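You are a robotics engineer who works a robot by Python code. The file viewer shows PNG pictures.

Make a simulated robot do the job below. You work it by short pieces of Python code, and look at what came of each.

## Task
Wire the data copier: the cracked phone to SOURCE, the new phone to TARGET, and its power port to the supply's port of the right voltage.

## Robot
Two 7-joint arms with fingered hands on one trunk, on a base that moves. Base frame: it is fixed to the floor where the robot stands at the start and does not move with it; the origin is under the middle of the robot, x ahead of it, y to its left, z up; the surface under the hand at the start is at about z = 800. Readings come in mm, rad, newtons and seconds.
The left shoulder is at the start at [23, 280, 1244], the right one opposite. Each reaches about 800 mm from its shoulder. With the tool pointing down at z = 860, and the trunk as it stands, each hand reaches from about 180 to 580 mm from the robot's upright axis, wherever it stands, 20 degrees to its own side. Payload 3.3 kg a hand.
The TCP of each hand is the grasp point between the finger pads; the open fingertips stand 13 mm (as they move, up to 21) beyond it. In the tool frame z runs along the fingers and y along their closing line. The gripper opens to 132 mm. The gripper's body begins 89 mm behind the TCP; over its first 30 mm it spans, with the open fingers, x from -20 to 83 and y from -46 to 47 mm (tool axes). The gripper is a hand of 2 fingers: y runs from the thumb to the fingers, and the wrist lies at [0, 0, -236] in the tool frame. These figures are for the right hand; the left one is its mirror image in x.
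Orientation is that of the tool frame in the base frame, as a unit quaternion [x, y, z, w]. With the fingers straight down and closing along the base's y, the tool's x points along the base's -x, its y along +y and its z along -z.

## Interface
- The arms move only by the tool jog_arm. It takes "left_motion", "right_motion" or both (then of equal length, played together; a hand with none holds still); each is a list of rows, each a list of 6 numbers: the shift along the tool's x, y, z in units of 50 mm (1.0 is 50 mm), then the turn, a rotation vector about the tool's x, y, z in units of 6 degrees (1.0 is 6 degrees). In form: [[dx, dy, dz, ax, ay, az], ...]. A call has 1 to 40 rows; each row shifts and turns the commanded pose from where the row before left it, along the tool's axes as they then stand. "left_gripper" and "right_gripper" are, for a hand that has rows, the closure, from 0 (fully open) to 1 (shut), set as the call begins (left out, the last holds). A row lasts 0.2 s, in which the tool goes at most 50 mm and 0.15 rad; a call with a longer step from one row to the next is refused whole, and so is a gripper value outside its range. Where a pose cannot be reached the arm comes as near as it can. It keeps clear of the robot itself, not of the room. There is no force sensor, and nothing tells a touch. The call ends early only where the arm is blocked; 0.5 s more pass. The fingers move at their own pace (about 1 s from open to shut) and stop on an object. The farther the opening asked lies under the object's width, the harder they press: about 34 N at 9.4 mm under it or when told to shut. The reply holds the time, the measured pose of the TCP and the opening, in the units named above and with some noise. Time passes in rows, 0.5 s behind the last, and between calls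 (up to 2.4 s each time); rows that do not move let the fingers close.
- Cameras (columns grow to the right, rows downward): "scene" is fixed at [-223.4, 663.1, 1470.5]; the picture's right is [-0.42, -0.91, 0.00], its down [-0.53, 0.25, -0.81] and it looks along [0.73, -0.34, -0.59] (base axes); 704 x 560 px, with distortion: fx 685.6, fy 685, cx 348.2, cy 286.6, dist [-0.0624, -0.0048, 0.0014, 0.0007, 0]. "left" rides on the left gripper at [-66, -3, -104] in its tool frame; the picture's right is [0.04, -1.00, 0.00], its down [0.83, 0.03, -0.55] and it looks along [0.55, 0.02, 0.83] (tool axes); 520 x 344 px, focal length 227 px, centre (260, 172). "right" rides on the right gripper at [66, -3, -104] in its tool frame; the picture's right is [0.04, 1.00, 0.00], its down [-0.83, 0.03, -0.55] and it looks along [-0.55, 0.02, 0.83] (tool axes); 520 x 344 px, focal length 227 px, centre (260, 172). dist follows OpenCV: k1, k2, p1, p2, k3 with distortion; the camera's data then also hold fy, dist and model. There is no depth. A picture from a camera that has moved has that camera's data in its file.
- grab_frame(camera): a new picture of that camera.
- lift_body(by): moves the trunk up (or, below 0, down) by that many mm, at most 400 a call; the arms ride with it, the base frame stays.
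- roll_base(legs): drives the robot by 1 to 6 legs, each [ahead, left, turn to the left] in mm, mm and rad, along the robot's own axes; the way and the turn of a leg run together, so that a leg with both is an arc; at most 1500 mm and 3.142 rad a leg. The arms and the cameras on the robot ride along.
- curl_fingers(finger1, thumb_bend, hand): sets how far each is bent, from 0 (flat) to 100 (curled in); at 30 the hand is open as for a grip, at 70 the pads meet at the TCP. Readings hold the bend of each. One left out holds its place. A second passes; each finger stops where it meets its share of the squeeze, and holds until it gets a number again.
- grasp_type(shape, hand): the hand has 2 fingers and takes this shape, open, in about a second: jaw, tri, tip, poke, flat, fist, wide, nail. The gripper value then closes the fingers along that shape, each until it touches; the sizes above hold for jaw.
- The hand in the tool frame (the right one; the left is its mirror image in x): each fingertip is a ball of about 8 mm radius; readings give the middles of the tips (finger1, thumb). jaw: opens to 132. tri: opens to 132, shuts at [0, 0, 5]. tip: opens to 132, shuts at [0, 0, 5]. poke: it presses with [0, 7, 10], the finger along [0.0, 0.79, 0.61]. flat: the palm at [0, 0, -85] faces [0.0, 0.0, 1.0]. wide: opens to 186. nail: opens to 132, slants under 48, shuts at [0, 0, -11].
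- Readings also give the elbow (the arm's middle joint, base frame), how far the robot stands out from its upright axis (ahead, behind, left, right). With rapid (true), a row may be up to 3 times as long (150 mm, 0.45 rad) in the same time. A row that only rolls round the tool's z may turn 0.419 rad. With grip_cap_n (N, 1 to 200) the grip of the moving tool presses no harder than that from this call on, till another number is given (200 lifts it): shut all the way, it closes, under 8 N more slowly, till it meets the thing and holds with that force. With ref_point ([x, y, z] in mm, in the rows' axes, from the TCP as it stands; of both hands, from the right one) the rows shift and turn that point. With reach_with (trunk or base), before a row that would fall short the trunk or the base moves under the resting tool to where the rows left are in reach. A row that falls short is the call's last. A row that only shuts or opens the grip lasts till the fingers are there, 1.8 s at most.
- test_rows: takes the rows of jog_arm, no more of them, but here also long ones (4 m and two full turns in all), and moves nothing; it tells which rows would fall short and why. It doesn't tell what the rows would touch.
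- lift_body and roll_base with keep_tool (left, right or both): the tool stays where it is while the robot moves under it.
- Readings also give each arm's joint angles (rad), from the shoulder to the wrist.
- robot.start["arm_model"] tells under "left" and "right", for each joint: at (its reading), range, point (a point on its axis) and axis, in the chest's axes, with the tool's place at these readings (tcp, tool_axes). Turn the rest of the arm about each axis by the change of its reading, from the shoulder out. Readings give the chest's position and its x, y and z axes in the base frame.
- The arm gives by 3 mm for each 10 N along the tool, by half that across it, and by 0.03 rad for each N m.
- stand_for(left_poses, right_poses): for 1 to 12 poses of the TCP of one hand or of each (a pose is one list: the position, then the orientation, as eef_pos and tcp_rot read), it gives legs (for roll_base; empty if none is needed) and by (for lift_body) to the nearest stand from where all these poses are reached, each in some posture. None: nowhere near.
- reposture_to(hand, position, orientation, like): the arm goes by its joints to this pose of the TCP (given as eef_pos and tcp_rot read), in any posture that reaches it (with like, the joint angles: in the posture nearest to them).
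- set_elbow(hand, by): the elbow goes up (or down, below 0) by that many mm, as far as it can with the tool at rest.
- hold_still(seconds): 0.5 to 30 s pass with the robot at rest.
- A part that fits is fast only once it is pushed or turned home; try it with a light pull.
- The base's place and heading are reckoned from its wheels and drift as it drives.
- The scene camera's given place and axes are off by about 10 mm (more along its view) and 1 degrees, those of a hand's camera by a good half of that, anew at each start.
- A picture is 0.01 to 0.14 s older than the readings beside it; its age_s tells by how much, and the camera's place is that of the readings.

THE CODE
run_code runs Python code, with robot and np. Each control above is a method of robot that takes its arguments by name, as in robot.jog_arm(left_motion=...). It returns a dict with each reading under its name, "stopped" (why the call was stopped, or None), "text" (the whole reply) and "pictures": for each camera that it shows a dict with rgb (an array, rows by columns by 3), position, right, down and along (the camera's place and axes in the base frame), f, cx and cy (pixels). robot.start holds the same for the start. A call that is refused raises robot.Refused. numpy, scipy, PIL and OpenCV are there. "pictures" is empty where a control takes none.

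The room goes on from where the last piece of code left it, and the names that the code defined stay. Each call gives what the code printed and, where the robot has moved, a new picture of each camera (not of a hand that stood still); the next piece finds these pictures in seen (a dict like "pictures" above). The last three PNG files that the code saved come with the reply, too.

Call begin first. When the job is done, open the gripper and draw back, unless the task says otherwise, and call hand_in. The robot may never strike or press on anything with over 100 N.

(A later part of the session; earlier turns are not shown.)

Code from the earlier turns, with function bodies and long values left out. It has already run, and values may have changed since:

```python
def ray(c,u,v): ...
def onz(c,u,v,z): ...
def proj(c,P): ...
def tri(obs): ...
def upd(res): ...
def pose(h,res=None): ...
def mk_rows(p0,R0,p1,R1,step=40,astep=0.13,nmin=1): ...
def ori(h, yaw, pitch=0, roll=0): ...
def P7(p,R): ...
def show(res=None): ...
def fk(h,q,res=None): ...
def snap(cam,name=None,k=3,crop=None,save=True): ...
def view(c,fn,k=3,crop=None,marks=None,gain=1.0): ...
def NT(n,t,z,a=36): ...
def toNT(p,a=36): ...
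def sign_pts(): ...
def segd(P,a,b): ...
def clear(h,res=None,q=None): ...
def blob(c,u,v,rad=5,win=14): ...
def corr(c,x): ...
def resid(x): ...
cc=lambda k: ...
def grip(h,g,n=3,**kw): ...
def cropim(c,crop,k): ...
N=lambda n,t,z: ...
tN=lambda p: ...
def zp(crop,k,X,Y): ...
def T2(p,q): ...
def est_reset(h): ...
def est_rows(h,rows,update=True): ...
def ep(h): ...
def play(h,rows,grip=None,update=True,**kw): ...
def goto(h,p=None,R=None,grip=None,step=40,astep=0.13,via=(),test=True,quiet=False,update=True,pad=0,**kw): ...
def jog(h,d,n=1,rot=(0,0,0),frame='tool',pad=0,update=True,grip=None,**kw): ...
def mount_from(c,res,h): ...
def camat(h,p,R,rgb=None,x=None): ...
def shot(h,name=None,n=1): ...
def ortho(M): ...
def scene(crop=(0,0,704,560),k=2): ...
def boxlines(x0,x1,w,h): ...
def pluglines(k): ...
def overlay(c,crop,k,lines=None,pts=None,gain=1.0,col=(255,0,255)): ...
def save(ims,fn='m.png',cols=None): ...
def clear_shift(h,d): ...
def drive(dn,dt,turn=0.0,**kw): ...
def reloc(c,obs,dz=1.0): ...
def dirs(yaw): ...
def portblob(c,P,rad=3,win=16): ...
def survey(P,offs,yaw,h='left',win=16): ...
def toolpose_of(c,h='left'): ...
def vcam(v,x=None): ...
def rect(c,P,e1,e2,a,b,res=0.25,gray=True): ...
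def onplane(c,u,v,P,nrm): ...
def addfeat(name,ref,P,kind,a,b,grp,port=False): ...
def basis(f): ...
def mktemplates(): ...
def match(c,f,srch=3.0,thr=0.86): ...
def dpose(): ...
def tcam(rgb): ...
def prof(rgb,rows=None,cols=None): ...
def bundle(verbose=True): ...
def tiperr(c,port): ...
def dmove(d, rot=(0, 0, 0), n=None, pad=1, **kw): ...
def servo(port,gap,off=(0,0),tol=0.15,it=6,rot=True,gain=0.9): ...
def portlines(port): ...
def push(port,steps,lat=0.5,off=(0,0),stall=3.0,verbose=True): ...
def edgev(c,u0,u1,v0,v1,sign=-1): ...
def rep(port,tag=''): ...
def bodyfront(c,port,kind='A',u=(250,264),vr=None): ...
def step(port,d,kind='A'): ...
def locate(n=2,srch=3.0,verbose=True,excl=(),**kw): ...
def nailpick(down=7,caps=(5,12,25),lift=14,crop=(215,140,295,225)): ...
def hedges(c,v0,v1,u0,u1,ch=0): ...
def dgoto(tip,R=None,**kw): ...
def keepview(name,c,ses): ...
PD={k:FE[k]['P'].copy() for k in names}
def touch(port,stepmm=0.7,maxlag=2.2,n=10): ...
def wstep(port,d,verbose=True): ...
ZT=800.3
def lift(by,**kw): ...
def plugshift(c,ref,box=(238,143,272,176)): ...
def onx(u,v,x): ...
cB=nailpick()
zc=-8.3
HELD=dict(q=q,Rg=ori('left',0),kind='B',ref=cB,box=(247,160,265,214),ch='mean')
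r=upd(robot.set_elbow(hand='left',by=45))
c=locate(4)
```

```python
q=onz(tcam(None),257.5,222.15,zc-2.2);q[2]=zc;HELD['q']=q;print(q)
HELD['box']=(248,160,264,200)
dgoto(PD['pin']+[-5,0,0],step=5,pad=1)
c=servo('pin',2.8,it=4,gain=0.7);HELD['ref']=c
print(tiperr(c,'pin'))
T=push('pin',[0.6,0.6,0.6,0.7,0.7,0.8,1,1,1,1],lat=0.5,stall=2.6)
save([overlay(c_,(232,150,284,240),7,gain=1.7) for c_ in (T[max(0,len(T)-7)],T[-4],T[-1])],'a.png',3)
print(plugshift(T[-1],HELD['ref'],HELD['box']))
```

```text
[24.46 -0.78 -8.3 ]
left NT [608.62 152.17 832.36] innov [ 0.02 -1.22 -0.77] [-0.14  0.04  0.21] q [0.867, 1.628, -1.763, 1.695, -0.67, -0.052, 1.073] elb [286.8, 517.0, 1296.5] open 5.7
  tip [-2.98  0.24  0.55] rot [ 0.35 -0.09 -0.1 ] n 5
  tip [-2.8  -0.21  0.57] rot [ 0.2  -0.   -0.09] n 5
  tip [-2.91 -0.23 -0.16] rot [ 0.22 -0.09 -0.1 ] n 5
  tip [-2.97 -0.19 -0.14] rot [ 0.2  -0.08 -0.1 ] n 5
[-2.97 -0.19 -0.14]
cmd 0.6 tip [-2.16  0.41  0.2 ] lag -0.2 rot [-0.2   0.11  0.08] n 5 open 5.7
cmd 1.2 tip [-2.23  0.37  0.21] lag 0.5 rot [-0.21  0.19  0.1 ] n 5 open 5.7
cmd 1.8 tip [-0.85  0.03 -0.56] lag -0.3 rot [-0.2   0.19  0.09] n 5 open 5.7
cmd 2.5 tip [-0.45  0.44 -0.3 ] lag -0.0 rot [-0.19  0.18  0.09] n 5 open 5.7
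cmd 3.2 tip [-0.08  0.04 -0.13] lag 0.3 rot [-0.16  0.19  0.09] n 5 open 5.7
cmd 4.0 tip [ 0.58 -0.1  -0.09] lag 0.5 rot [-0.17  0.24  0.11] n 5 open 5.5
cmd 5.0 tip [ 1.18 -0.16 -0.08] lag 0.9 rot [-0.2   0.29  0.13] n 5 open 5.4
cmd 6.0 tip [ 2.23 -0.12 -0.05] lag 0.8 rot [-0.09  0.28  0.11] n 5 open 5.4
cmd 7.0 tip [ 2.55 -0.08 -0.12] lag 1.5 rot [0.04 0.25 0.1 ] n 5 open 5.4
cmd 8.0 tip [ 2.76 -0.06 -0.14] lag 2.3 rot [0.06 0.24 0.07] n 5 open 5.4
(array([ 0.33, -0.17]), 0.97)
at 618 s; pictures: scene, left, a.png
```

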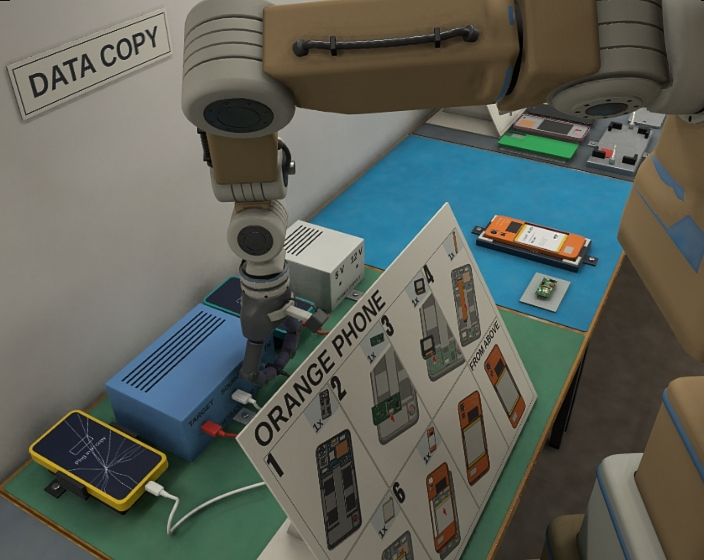

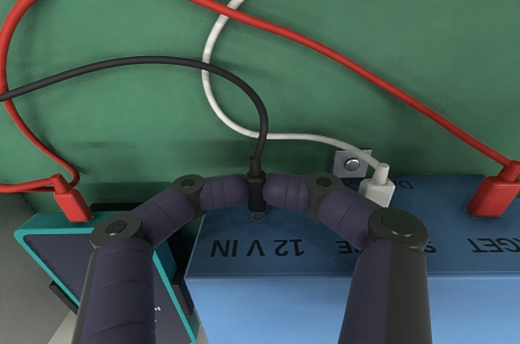

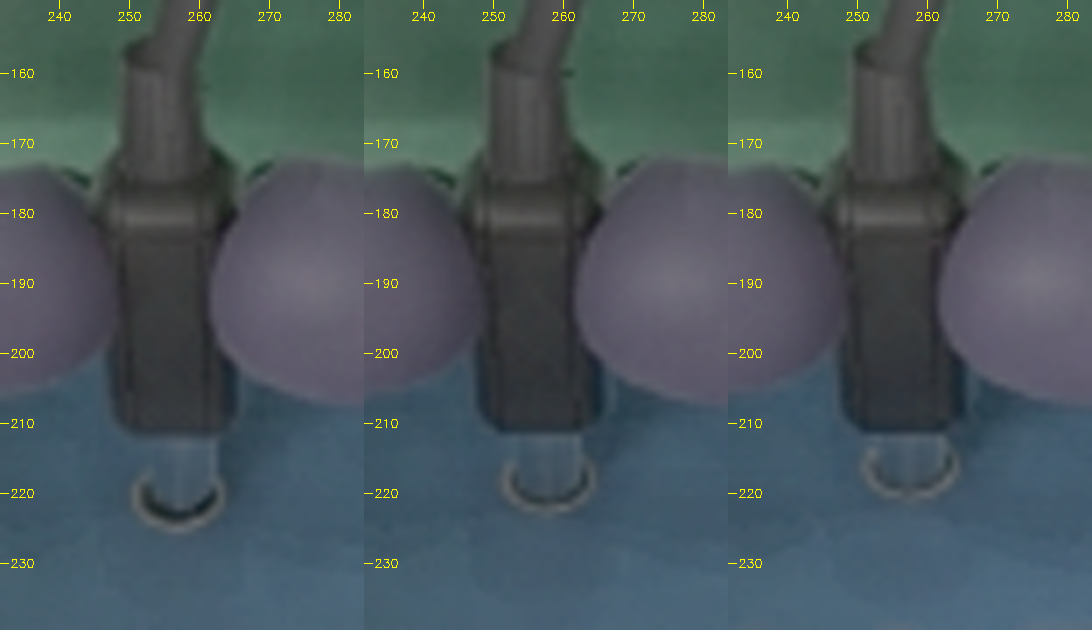

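```python
HELD['cmd']=5.06;cs=[];c=T[-1]
for i in range(12):
    ez=tiperr(c,'pin')[2]
    c=wstep('pin',[0.9 if ez<0.7 else 0.4,(0.3,-0.3)[i%2],float(np.clip(-0.6*ez-0.1,-0.8,0.5))])
    if c['lag']>7 or c['depth']>8.6:break
save([overlay(c_,(232,150,284,240),7,gain=1.7) for c_ in (cs[0],cs[len(cs)//2],cs[-1])],'a.png',3)
```

```text
[0.9, 0.3, -0.014822119316386315] tip [ 3.34  0.04 -0.17] slip px [ 0.17 -0.17] 0.97 depth 3.24 lag 2.6 open 5.4 5
[0.9, -0.3, 0.0033515400529949974] tip [ 4.29 -0.05 -0.23] slip px [ 0.33 -0.67] 0.96 depth 3.87 lag 2.6 open 5.3 5
[0.9, 0.3, 0.0354421521921722] tip [ 4.98 -0.12  0.14] slip px [ 0.33 -0.33] 0.92 depth 4.77 lag 2.8 open 5.3 5
[0.9, -0.3, -0.1862446755521887] tip [ 5.11 -0.29 -0.24] slip px [ 0.33 -0.67] 0.92 depth 4.70 lag 3.5 open 5.4 5
[0.9, 0.3, 0.04327957068855992] tip [ 5.43 -0.29  0.06] slip px [ 0.33 -0.67] 0.91 depth 5.02 lag 4.1 open 5.4 5
[0.9, -0.3, -0.13640147438309214] tip [ 5.96 -0.18 -0.16] slip px [ 0.33 -0.83] 0.91 depth 5.44 lag 4.5 open 5.4 5
[0.9, 0.3, -0.004835097445243269] tip [ 6.22 -0.11  0.16] slip px [ 0.33 -0.67] 0.9 depth 5.81 lag 5.1 open 5.4 5
[0.9, -0.3, -0.19832408209645108] tip [ 6.62 -0.32 -0.15] slip px [ 0.33 -1.  ] 0.9 depth 5.99 lag 5.6 open 5.4 4
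[0.9, 0.3, -0.01132526674412021] tip [ 9.02 -0.27 -0.04] slip px [ 0.33 -0.83] 0.88 depth 8.50 lag 4.1 open 5.3 4
[0.9, -0.3, -0.07766304571225646] tip [10.04 -0.26 -0.36] slip px [ 0.33 -1.  ] 0.87 depth 9.42 lag 4.0 open 5.4 4
at 623 s; pictures: scene, left, a.png
```

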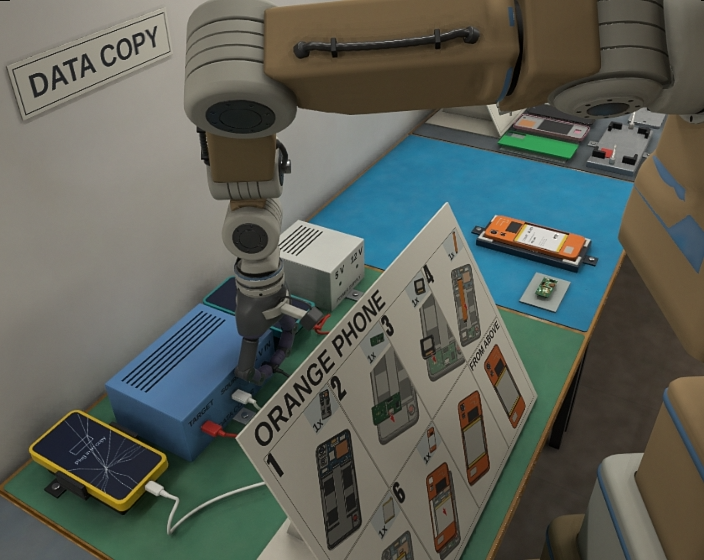

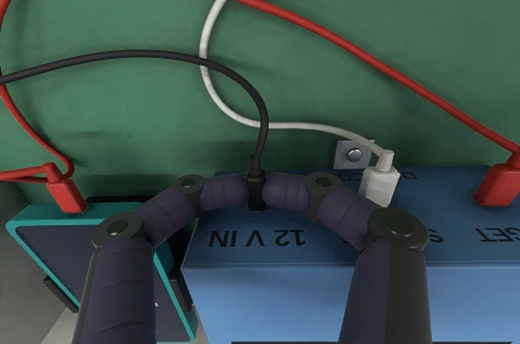

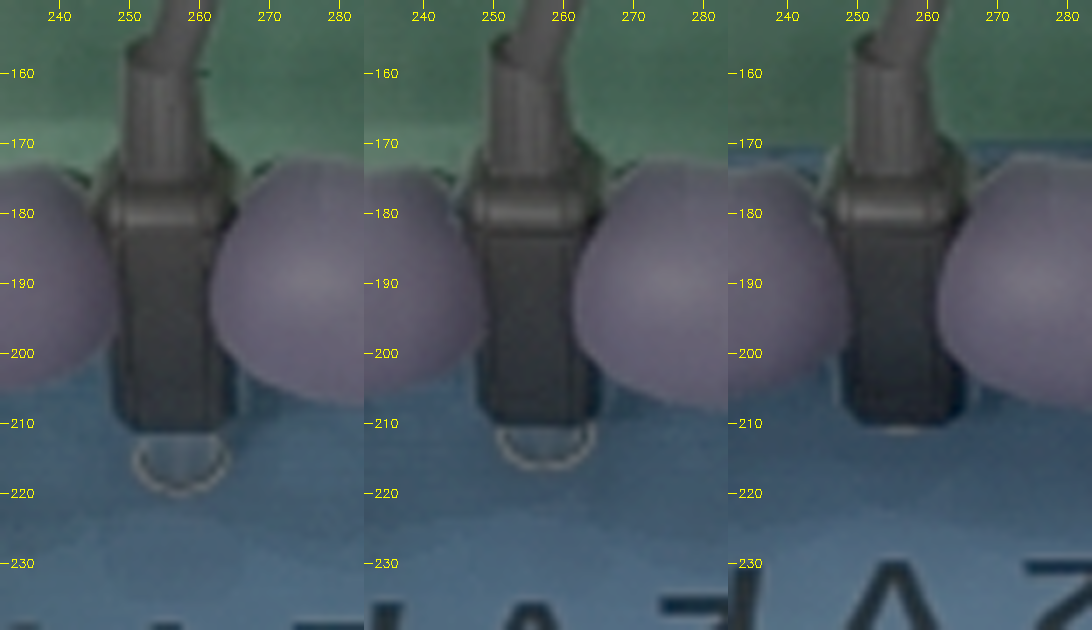

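```python
for d in ([1,0,0],[1,0,0],[1,0,0],[0.6,0,0]):
    c=wstep('pin',d)
    if c['lag']>6.8:break
i0=len(cs)-1
for d in ([-2.5,0,0.2],[-2.5,0,0.3],[-2,0,0.3],[-1.3,0,0.2],[-1.0,0,0]):
    c=wstep('pin',d)
    if c['lag']<-0.9:break
save([overlay(c_,(232,150,284,240),7,gain=1.7) for c_ in (cs[i0],cs[-3],cs[-1])],'a.png',3)
```

```text
[1, 0, 0] tip [10.29 -0.3  -0.15] slip px [ 0.33 -0.83] 0.85 depth 9.77 lag 4.8 open 5.4 4
[1, 0, 0] tip [10.56 -0.32 -0.6 ] slip px [ 0.33 -1.33] 0.85 depth 9.73 lag 5.5 open 5.4 4
[1, 0, 0] tip [10.67 -0.34 -0.59] slip px [ 0.33 -1.5 ] 0.84 depth 9.73 lag 6.4 open 5.4 4
[0.6, 0, 0] tip [10.64 -0.36 -0.57] slip px [ 0.33 -1.5 ] 0.84 depth 9.71 lag 7.0 open 5.4 4
[-2.5, 0, 0.2] tip [10.51 -0.36 -0.49] slip px [ 0.5  -1.33] 0.84 depth 9.68 lag 4.6 open 5.4 4
[-2.5, 0, 0.3] tip [10.34 -0.34 -0.48] slip px [ 0.5  -1.17] 0.85 depth 9.61 lag 2.3 open 5.4 4
[-2, 0, 0.3] tip [10.07 -0.31 -0.47] slip px [ 0.33 -1.  ] 0.86 depth 9.45 lag 0.6 open 5.4 4
[-1.3, 0, 0.2] tip [ 9.86 -0.35 -0.24] slip px [ 0.5  -0.67] 0.87 depth 9.44 lag -0.5 open 5.1 4
[-1.0, 0, 0] tip [ 9.6  -0.4  -0.23] slip px [ 0.5  -0.33] 0.89 depth 9.39 lag -1.2 open 5.2 4
at 628 s; pictures: scene, a.png
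```

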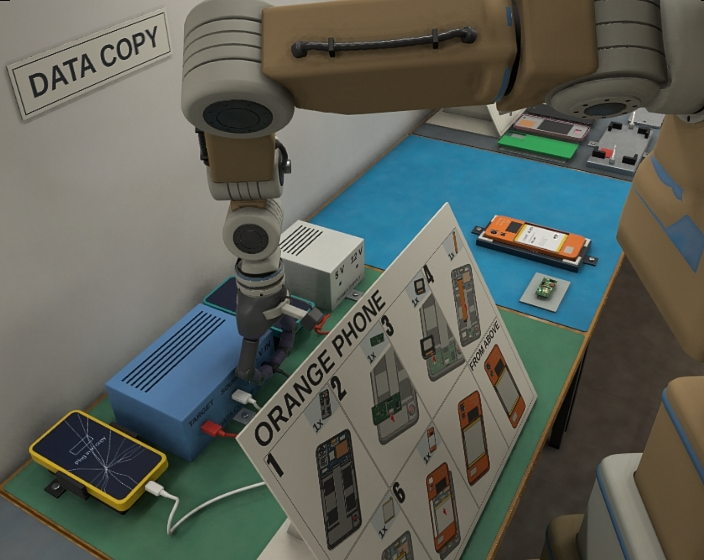

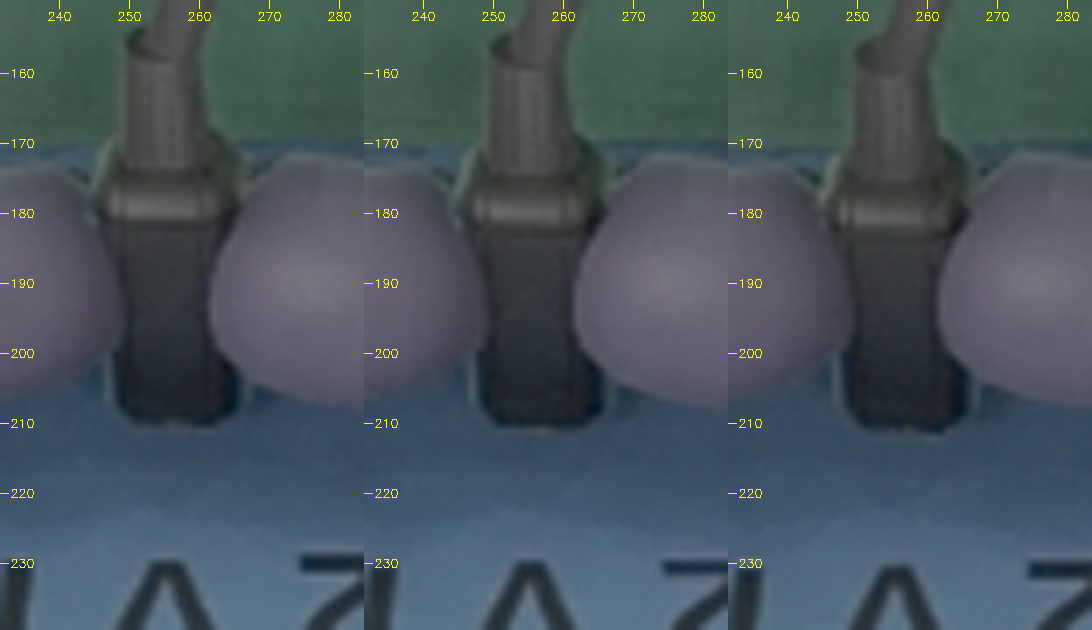

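```python
c=wstep('pin',[1.5,0,-0.2]);c=wstep('pin',[0.5,0,0])
grip('left',0.85,4)
jog('left',[-2,0,-10],2,update=False,pad=0)
jog('left',[-4,0,-20],2,update=False,pad=1);est_reset('left')
goto('left',N(610,150,910),ori('left',35.3),step=20,pad=1)
c1=shot('left',n=2)
drive(0,-270)
goto('left',N(615,-260,890),ori('left',-45),via=[(N(615,-170,915),ori('left',0))],step=25,pad=1)
c=shot('left',n=2)
save([overlay(c1,(0,0,520,344),1.9),overlay(c,(0,0,520,344),1.9)],'a.png',1)
```

```text
[1.5, 0, -0.2] tip [ 9.62 -0.39 -0.28] slip px [ 0.5  -0.17] 0.88 depth 9.52 lag 0.2 open 5.2 4
[0.5, 0, 0] tip [ 9.65 -0.35 -0.3 ] slip px [ 0.33 -0.33] 0.88 depth 9.44 lag 0.7 open 5.2 4
grip 0.85 open 19.2 [[0.1, 17.6, -11.1], [-0.4, -17.7, -11.9]] [69.0, 53.0]
left NT [609.79 150.4  910.43] innov [-0.77  0.39  0.8 ] [ 0.04  0.25 -0.13] q [0.942, 1.806, -1.548, 1.873, -0.962, -0.033, 1.077] elb [252.3, 528.9, 1334.1] open 19.2
base [  33.64 -297.55] -22.746424466693682 left [ 608.51 -119.87  909.5 ] {'upper': 183, 'fore': 166, 'wrist': 152, 'hand': 136, 'cam': 119}
left NT [ 616.3 -261.6  890.9] innov [ 2.43 -0.69  1.1 ] [ 0.17 -0.19 -0.28] q [0.967, 1.382, -1.328, 1.717, -1.229, -0.162, -0.094] elb [500.7, 254.1, 1267.9] open 19.2
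at 639 s; pictures: scene, right, left, a.png
```

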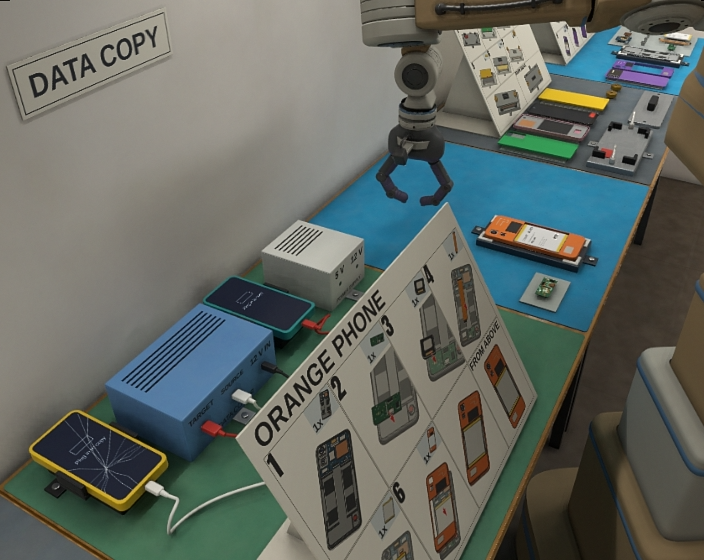

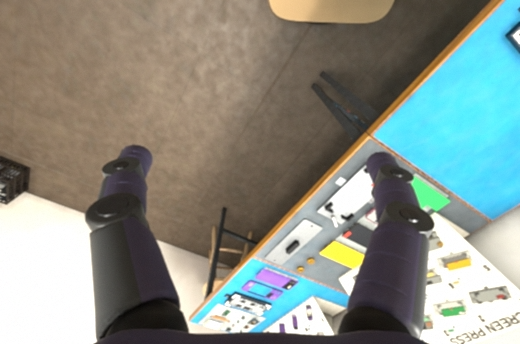

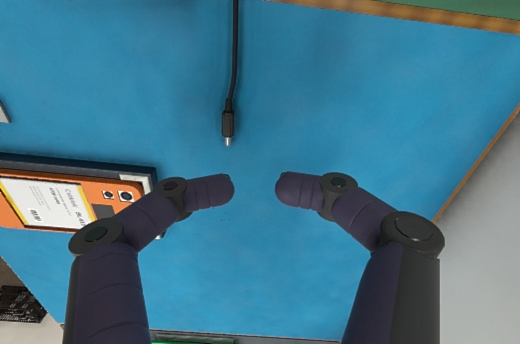

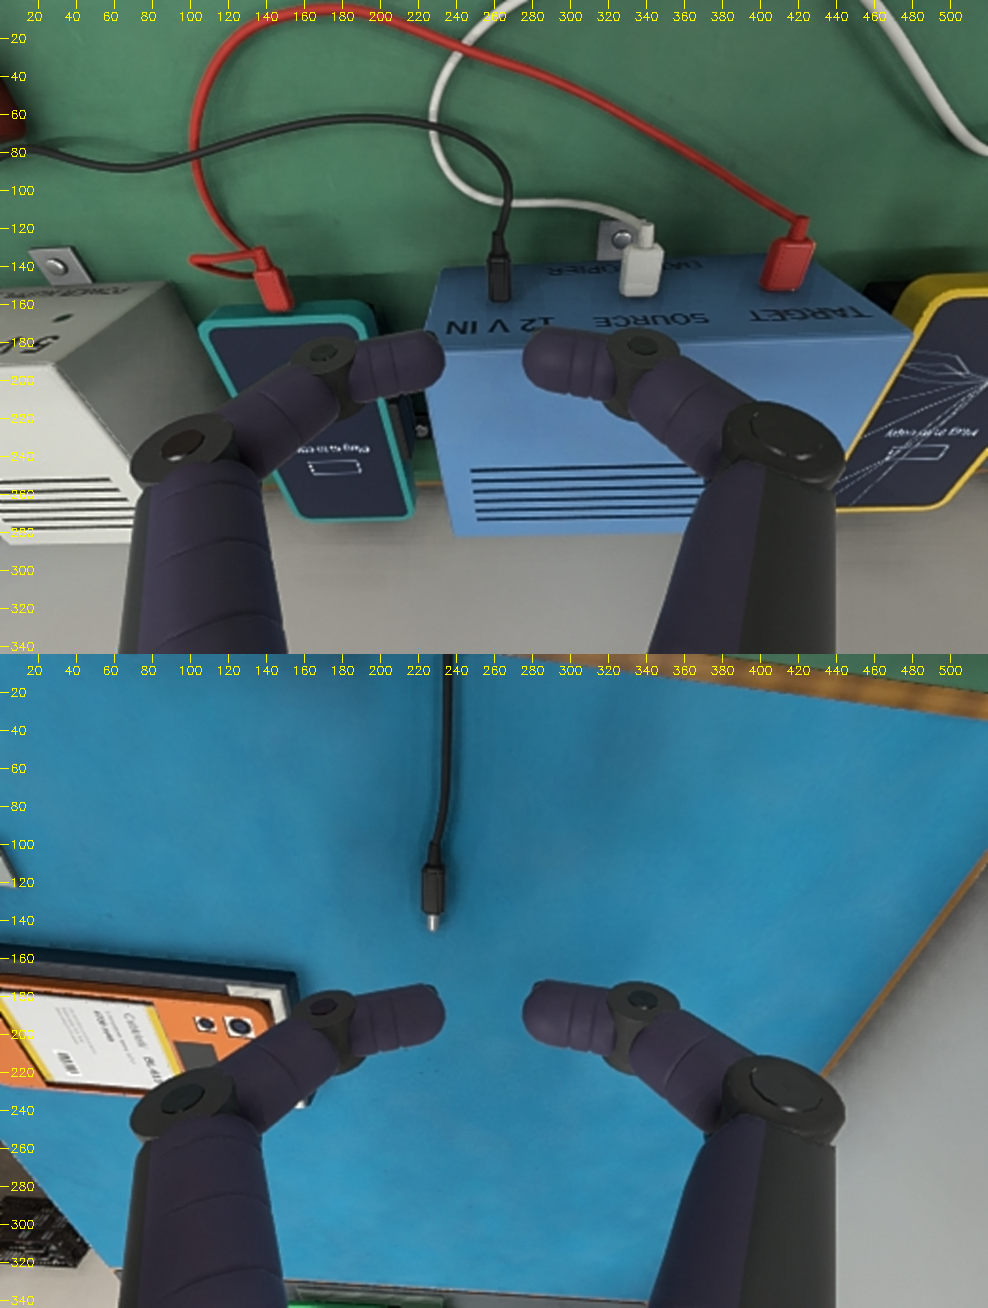

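```python
a=onz(c,227.5,145.5,ZT+6);b=onz(c,228,112,ZT+6);e=(a-b)/np.linalg.norm(a-b);az=np.degrees(np.arctan2(e[1],e[0]));print(tN(a),tN(b),az)
G=a-24*e
grip('left',0.83,3)
goto('left',np.r_[G[:2],816],ori('left',az),via=[(np.r_[G[:2],850],ori('left',az))],step=15,pad=2)
c=shot('left',n=3);save([overlay(c,(200,130,320,220),8,pts=[a,b],gain=1.4)],'b.png',1)
```

```text
[ 591.81 -289.27  806.3 ] [ 590.63 -257.62  806.3 ] -52.56157382258325
grip 0.83 open 22.1 [[0.0, 18.9, -11.4], [-0.3, -19.4, -12.2]] [69.0, 53.0]
left NT [ 590.71 -265.04  814.91] innov [-0.56  0.14 -2.  ] [-0.15  0.2   0.25] q [0.867, 1.271, -1.485, 1.632, -0.977, -0.225, -0.232] elb [514.2, 240.7, 1235.2] open 22.1
at 642 s; pictures: scene, left, b.png
```

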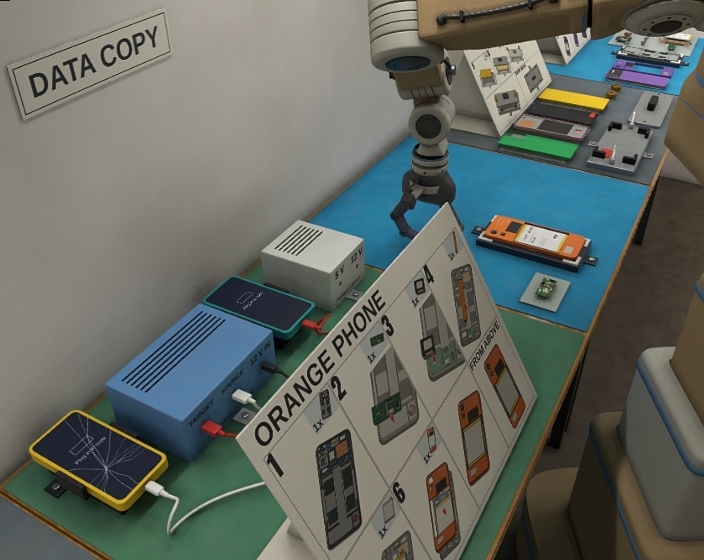

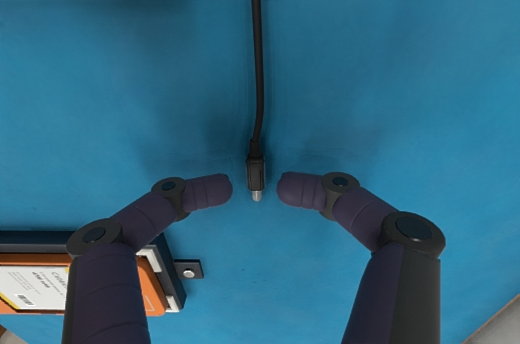

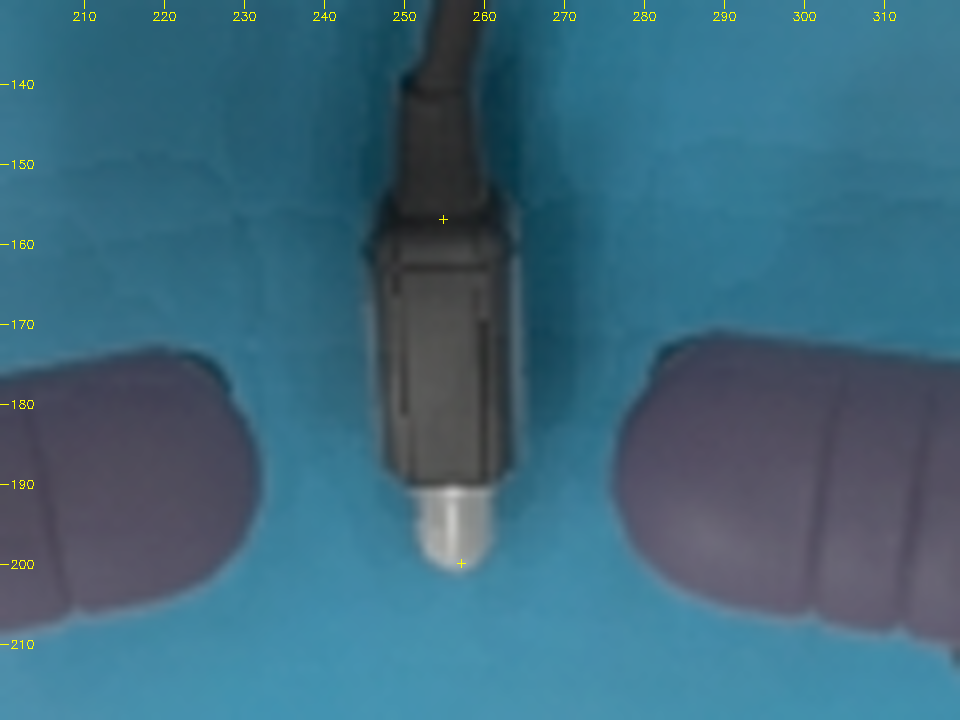

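```python
F=onz(c,255.7,190.2,ZT+9);G=F-14.3*e
goto('left',np.r_[G[:2],803],ori('left',az),step=5,pad=2)
cB2=nailpick()
im=cB2['rgb'].astype(float)
print(np.round(im[212:217,249:267,0].mean(0),0))
print([(v,int(im[v,256:260,0].mean())) for v in range(206,226)])
save([overlay(cB2,(220,145,295,230),11,gain=1.4)],'a.png',1)
```

```text
left NT [ 590.39 -264.91  802.79] innov [ 0.12 -0.56 -0.6 ] [-0.26  0.25  0.25] q [0.845, 1.248, -1.494, 1.595, -0.946, -0.225, -0.25] elb [516.2, 237.9, 1229.7] open 22.1
[634.91 124.95 795.79] [634.1, 125.4, 796.5]
grip 1.0 open 9.0 [[0.6, 9.8, -11.8], [-0.2, -12.6, -11.9]] [74.0, 57.0]
grip 1.0 open 6.3 [[-1.2, 10.3, -10.3], [0.3, -11.7, -11.8]] [74.0, 58.0]
grip 1.0 open 5.1 [[-1.2, 10.3, -10.3], [0.3, -11.7, -11.8]] [74.0, 58.0]
z on mat [635.2, 127.0, 797.3]
5.1 [[-1.2, 10.3, -10.3], [0.3, -11.7, -11.8]]
[ 38.  39.  42.  55.  98. 126. 133. 138. 160. 142. 119. 110. 102.  87.  56.  42.  38.  37.]
[(206, 55), (207, 55), (208, 55), (209, 50), (210, 59), (211, 139), (212, 145), (213, 141), (214, 139), (215, 138), (216, 136), (217, 134), (218, 132), (219, 127), (220, 102), (221, 58), (222, 44), (223, 42), (224, 42), (225, 43)]
at 649 s; pictures: scene, left, m.png, a.png
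```

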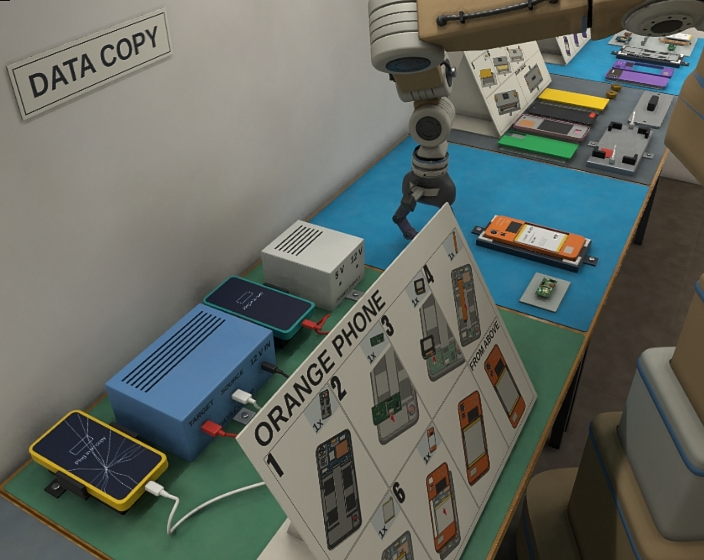

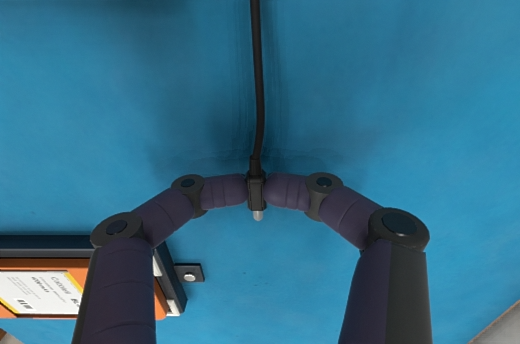

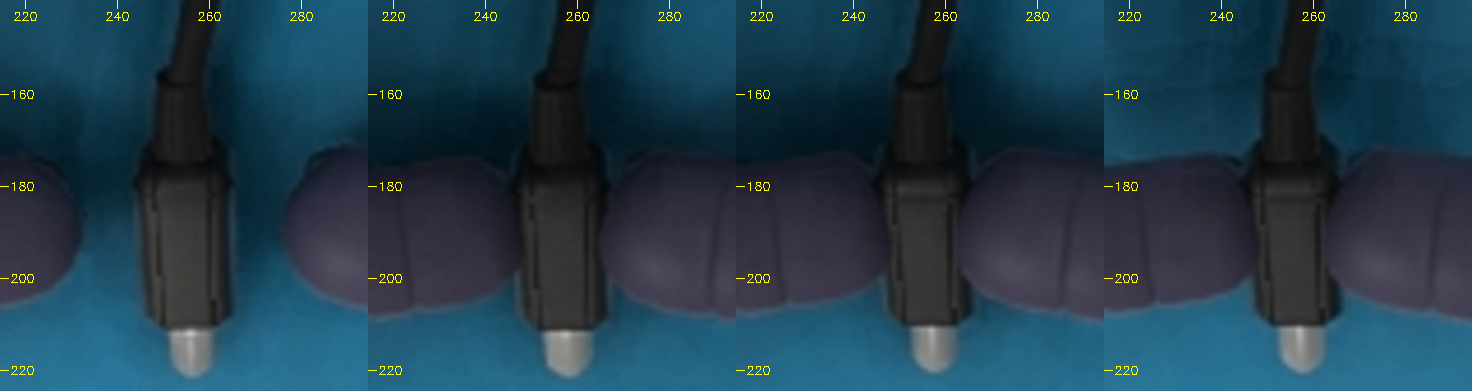

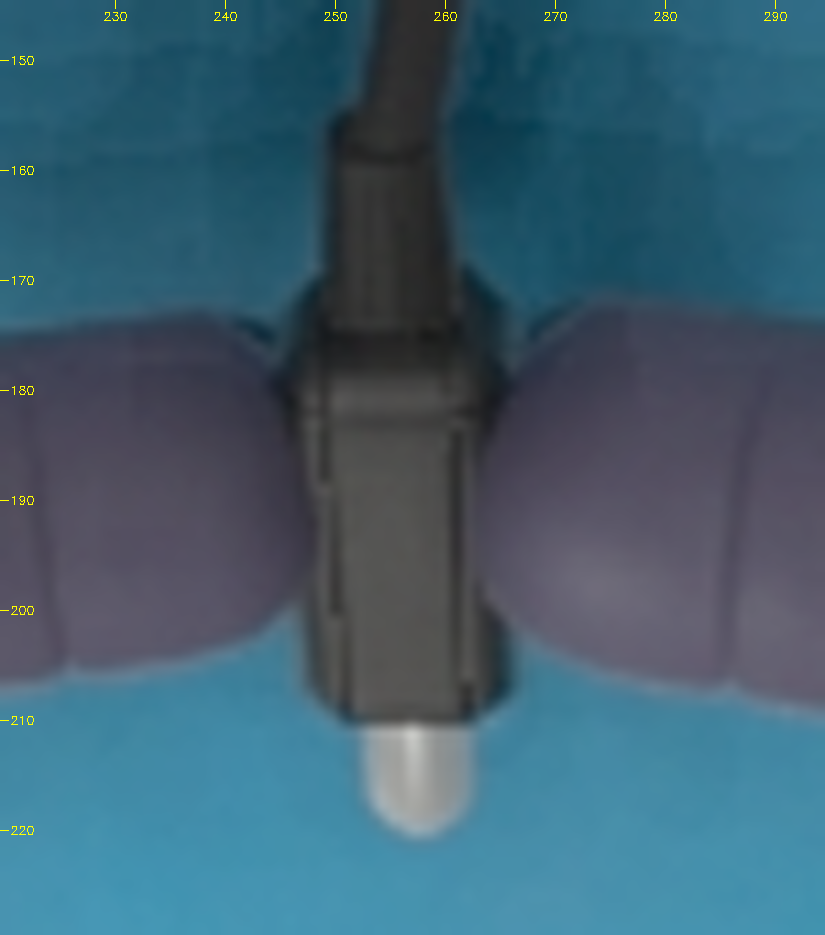

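```python
q=onz(tcam(None),257.55,220.7,zc-2.2);q[2]=zc;print(q)
HELD=dict(q=q,Rg=ori('left',0),kind='B',ref=cB2,box=(248,160,264,200),ch='mean')
goto('left',N(600,-215,865),ori('left',10),via=[(N(592,-245,845),ori('left',az+10))],step=12,astep=0.08)
goto('left',N(596,-116,855),ori('left',35.3),step=12,astep=0.08,pad=2)
c=locate(3,srch=6.5);print(tiperr(c,'v12'),c.get('feats'))
save([overlay(c,(120,110,400,300),3.6,pts=[PD['v12'],PD['v5']])],'a.png',1)
```

```text
[23.31 -0.85 -8.3 ]
left NT [ 599.65 -213.98  865.07] innov [-1.32  0.96  0.1 ] [-0.03  0.34 -0.13] q [0.817, 1.494, -1.367, 1.796, -1.042, -0.169, 0.82] elb [474.9, 276.0, 1275.8] open 5.1
left NT [ 595.98 -116.59  856.06] innov [ 0.55 -0.83  1.8 ] [-0.37 -0.36  0.08] q [0.651, 1.719, -1.534, 1.826, -0.675, -0.08, 1.086] elb [436.3, 298.5, 1318.5] open 5.1
loc 5 rms 0.1 corr [ 0.77  4.91 -0.33  0.02 -0.42 -0.27] sd [0.2  0.08 0.17]
[-24.11   0.3   24.33] ['tealcr', 'tealplug', 's12', 'sV', 'sV5']
at 656 s; pictures: scene, left, a.png
```

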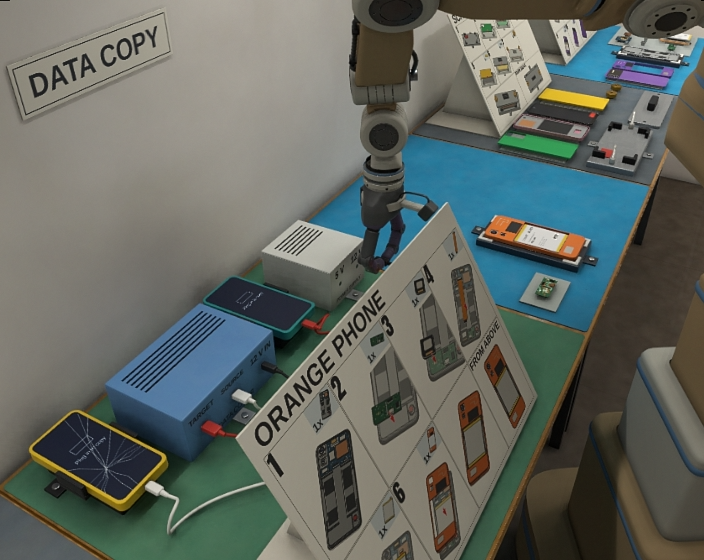

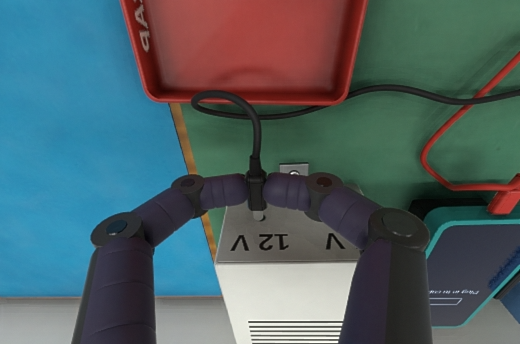

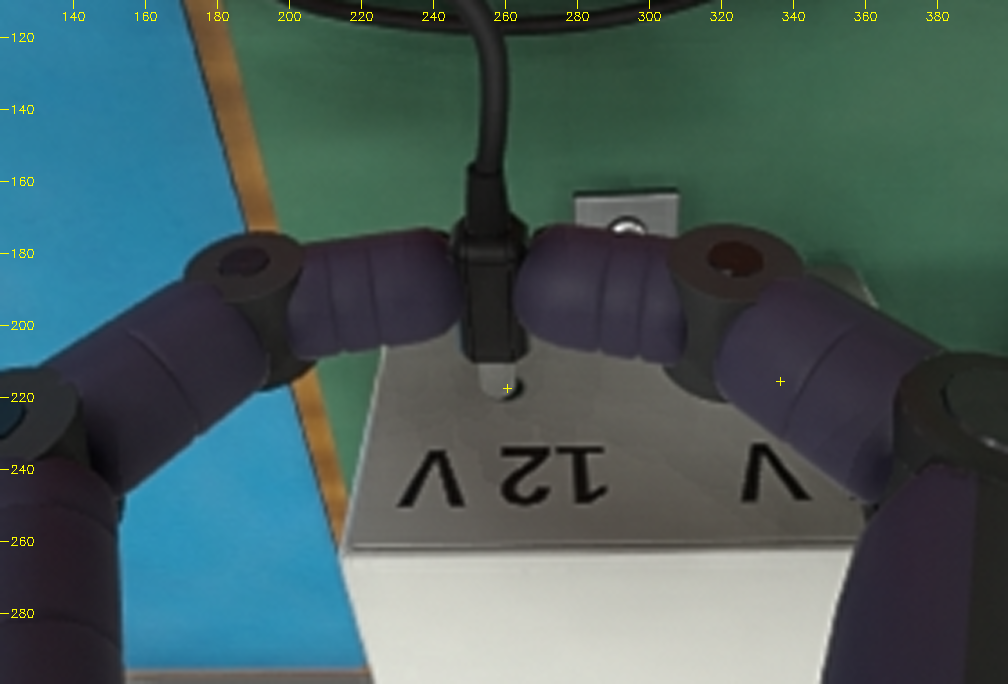

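```python
dgoto(PD['v12']+[-14,0,0],step=10,pad=2)
c=locate(4);print(tiperr(c,'v12'),c['feats'])
im=c['rgb'].astype(float)
print(np.round(im[212:217,249:267,0].mean(0),0))
print([(v,int(im[v,256:260,0].mean())) for v in range(206,226)])
save([overlay(cB2,(235,148,280,245),10,gain=1.6),overlay(c,(235,148,280,245),10,gain=1.6,lines=portlines('v12'))],'a.png',2)
```

```text
left NT [ 606.42 -117.51  831.5 ] innov [ 1.43 -0.51 -0.66] [ 0.37 -0.11  0.02] q [0.63, 1.632, -1.546, 1.717, -0.653, -0.075, 1.093] elb [446.5, 291.9, 1302.1] open 5.1
loc 6 rms 0.06 corr [-0.57  0.53  0.06  0.29 -0.3   0.09] sd [0.18 0.06 0.13]
[-14.3    0.02  -0.03] ['tealcr', 'tealplug', 'tealcopy', 'v12', 's12', 'sV']
[67. 67. 68. 70. 78. 77. 78. 79. 79. 80. 80. 80. 80. 84. 79. 76. 76. 77.]
[(206, 29), (207, 29), (208, 29), (209, 26), (210, 34), (211, 79), (212, 80), (213, 79), (214, 79), (215, 79), (216, 78), (217, 77), (218, 77), (219, 75), (220, 74), (221, 75), (222, 76), (223, 77), (224, 75), (225, 76)]
at 657 s; pictures: scene, left, a.png
```

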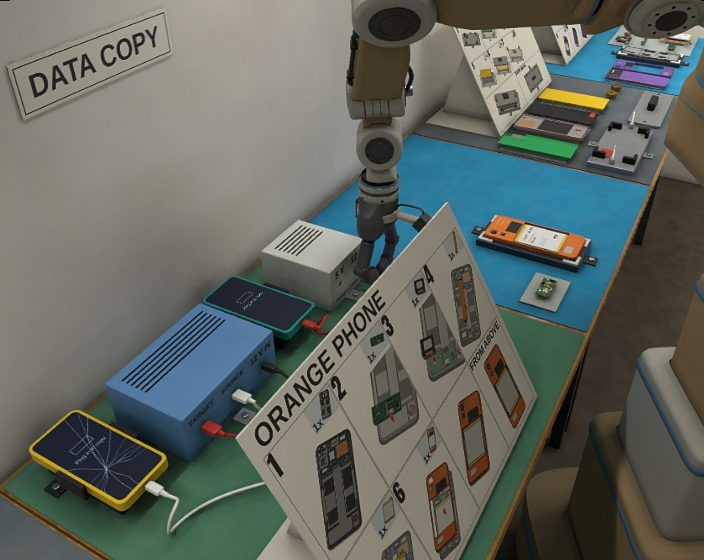

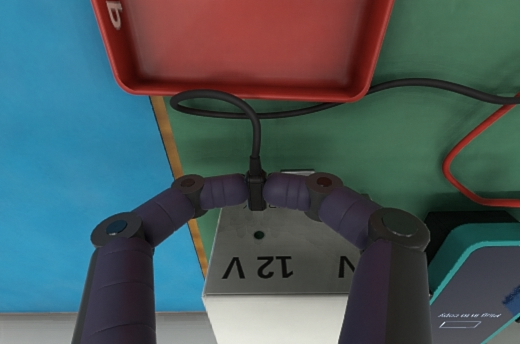

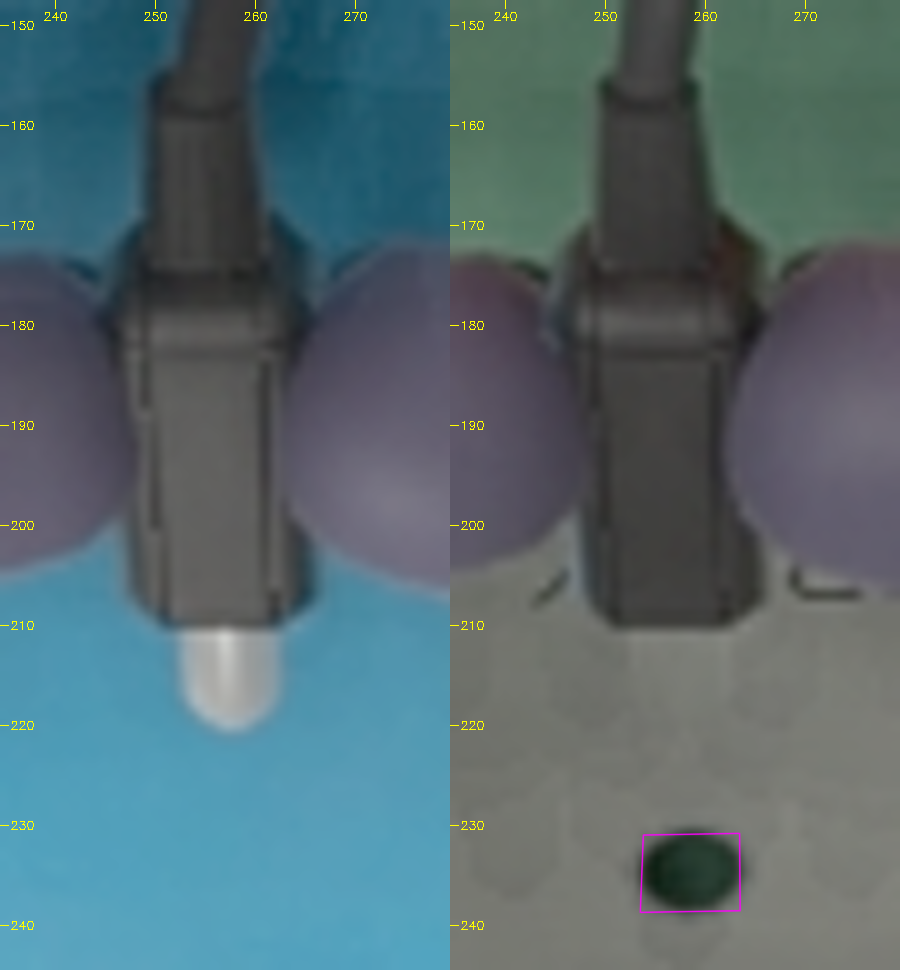

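```python
dgoto(PD['v12']+[-5,0,0],step=5,pad=1)
c=servo('v12',2.8,it=4,gain=0.7);HELD['ref']=c
print(tiperr(c,'v12'))
T=push('v12',[0.6,0.6,0.6,0.7,0.7,0.8,1,1,1,1],lat=0.5,stall=2.6)
save([overlay(c_,(232,150,284,240),7,gain=1.3) for c_ in (T[max(0,len(T)-7)],T[-4],T[-1])],'a.png',3)
print(plugshift(T[-1],HELD['ref'],HELD['box']))
```

```text
left NT [ 615.92 -117.29  831.09] innov [ 0.62  0.72 -1.94] [0.28 0.26 0.11] q [0.635, 1.62, -1.536, 1.663, -0.668, -0.033, 1.068] elb [450.9, 295.0, 1295.0] open 5.1
  tip [-2.14  0.12  0.61] rot [-0.07 -0.02 -0.06] n 4
  tip [-1.99 -0.15  0.21] rot [-0.07 -0.05 -0.03] n 4
  tip [-3.2  -0.03  0.09] rot [-0.11 -0.06 -0.1 ] n 5
[-3.2  -0.03  0.09]
cmd 0.6 tip [-2.87  0.32 -0.26] lag 0.4 rot [0.13 0.09 0.1 ] n 4 open 5.1
cmd 1.2 tip [-2.38  0.02 -0.32] lag 0.5 rot [0.14 0.06 0.09] n 4 open 5.1
cmd 1.8 tip [-1.76  0.46 -0.06] lag 0.5 rot [0.15 0.09 0.11] n 4 open 5.1
cmd 2.5 tip [-0.41 -0.2  -0.08] lag -0.1 rot [0.12 0.07 0.09] n 4 open 5.1
cmd 3.2 tip [-0.33 -0.19 -0.01] lag 0.5 rot [0.15 0.04 0.09] n 4 open 5.1
cmd 4.0 tip [-0.14 -0.11  0.29] lag 1.1 rot [0.11 0.02 0.03] n 4 open 5.0
cmd 5.0 tip [ 0.71 -0.2  -0.02] lag 1.2 rot [0.18 0.04 0.08] n 4 open 5.1
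cmd 6.0 tip [ 1.57 -0.19  0.27] lag 1.4 rot [0.13 0.08 0.03] n 4 open 5.0
cmd 7.0 tip [ 2.11 -0.19 -0.05] lag 1.8 rot [0.14 0.07 0.04] n 4 open 5.0
cmd 8.0 tip [ 2.28 -0.18  0.06] lag 2.7 rot [0.2  0.13 0.07] n 4 open 5.0
(array([ 0.  , -0.17]), 0.99)
at 665 s; pictures: scene, left, a.png
```

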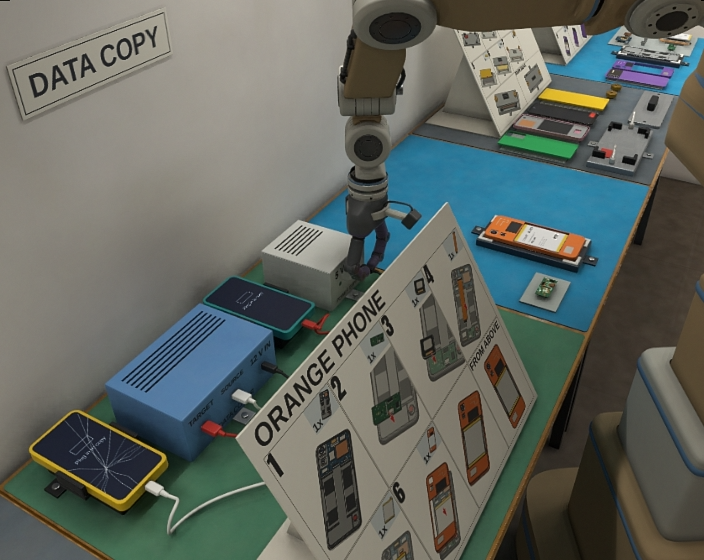

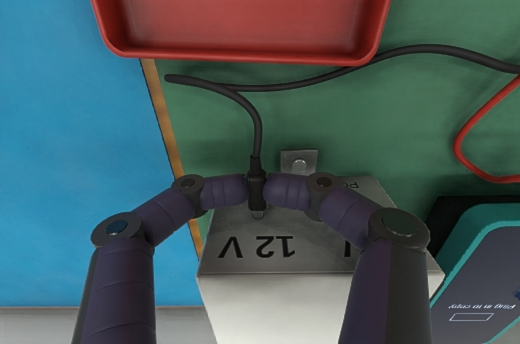

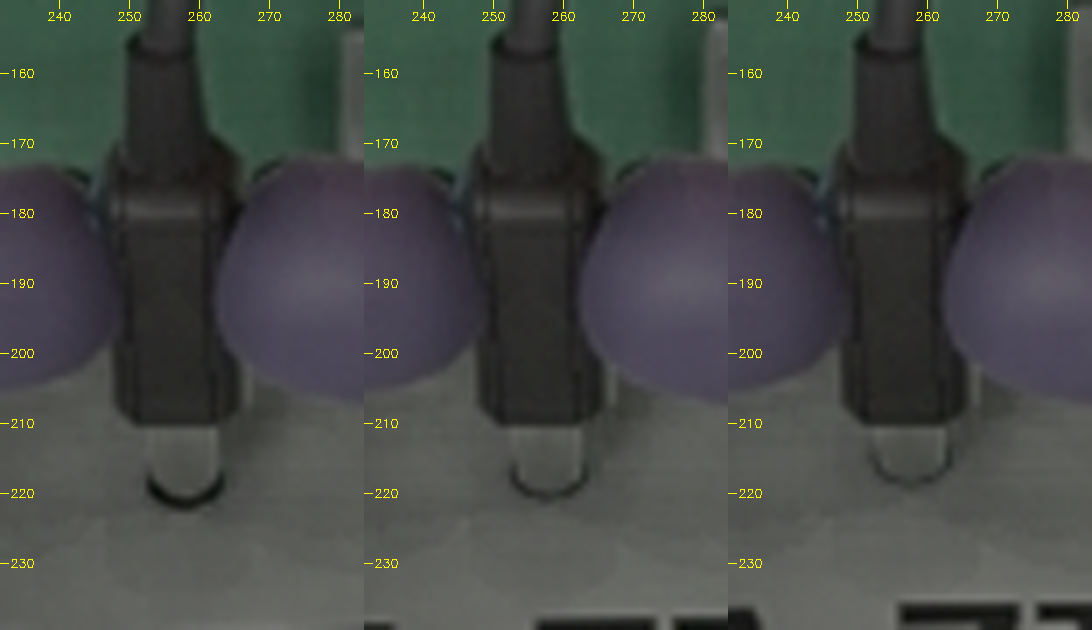

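```python
HELD['cmd']=4.98;cs=[];c=T[-1]
for i in range(12):
    ez=tiperr(c,'v12')[2]
    c=wstep('v12',[0.9 if ez<0.7 else 0.4,(0.3,-0.3)[i%2],float(np.clip(-0.6*ez-0.1,-0.8,0.5))])
    if c['lag']>7 or c['depth']>8.6:break
save([overlay(c_,(232,150,284,240),7,gain=1.3) for c_ in (cs[0],cs[len(cs)//2],cs[-1])],'a.png',3)
```

```text
[0.9, 0.3, -0.13415611959142099] tip [ 2.97 -0.09 -0.05] slip px [ 0.  -0.5] 0.97 depth 2.66 lag 2.9 open 5.0 4
[0.9, -0.3, -0.0722215084821528] tip [ 3.48 -0.15 -0.31] slip px [ 0.   -0.83] 0.98 depth 2.96 lag 3.3 open 5.0 4
[0.9, 0.3, 0.08698549624182306] tip [ 4.04 -0.14 -0.15] slip px [ 0.   -0.83] 0.98 depth 3.52 lag 3.6 open 5.2 4
[0.9, -0.3, -0.011414615509033874] tip [ 4.88 -0.18 -0.27] slip px [ 0.   -1.17] 0.97 depth 4.15 lag 3.7 open 5.2 4
[0.9, 0.3, 0.06346561776786075] tip [ 5.09 -0.09 -0.34] slip px [ 0.   -1.17] 0.97 depth 4.36 lag 4.4 open 5.2 3
[0.9, -0.3, 0.10347316914021576] tip [ 5.39 -0.17 -0.28] slip px [ 0.   -1.33] 0.96 depth 4.55 lag 5.0 open 5.2 3
[0.9, 0.3, 0.06736274558661534] tip [ 5.45 -0.22 -0.25] slip px [ 0.   -1.33] 0.96 depth 4.62 lag 5.8 open 5.2 3
[0.9, -0.3, 0.0495003901045038] tip [ 7.72 -0.21 -0.1 ] slip px [ 0.   -1.67] 0.95 depth 6.68 lag 4.5 open 5.2 3
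[0.9, 0.3, -0.03808302735944836] tip [ 9.29 -0.15 -0.25] slip px [ 0.   -1.67] 0.93 depth 8.25 lag 3.8 open 5.2 3
[0.9, -0.3, 0.05239775195748278] tip [ 9.51 -0.2  -0.14] slip px [ 0.   -1.67] 0.93 depth 8.47 lag 4.5 open 5.2 3
[0.9, 0.3, -0.017632549384075005] tip [ 9.67 -0.18 -0.25] slip px [ 0.   -1.83] 0.93 depth 8.52 lag 5.2 open 5.2 3
[0.9, -0.3, 0.04976943212609511] tip [ 9.65 -0.29 -0.25] slip px [ 0. -2.] 0.93 depth 8.40 lag 6.1 open 5.2 3
at 671 s; pictures: scene, left, a.png
```

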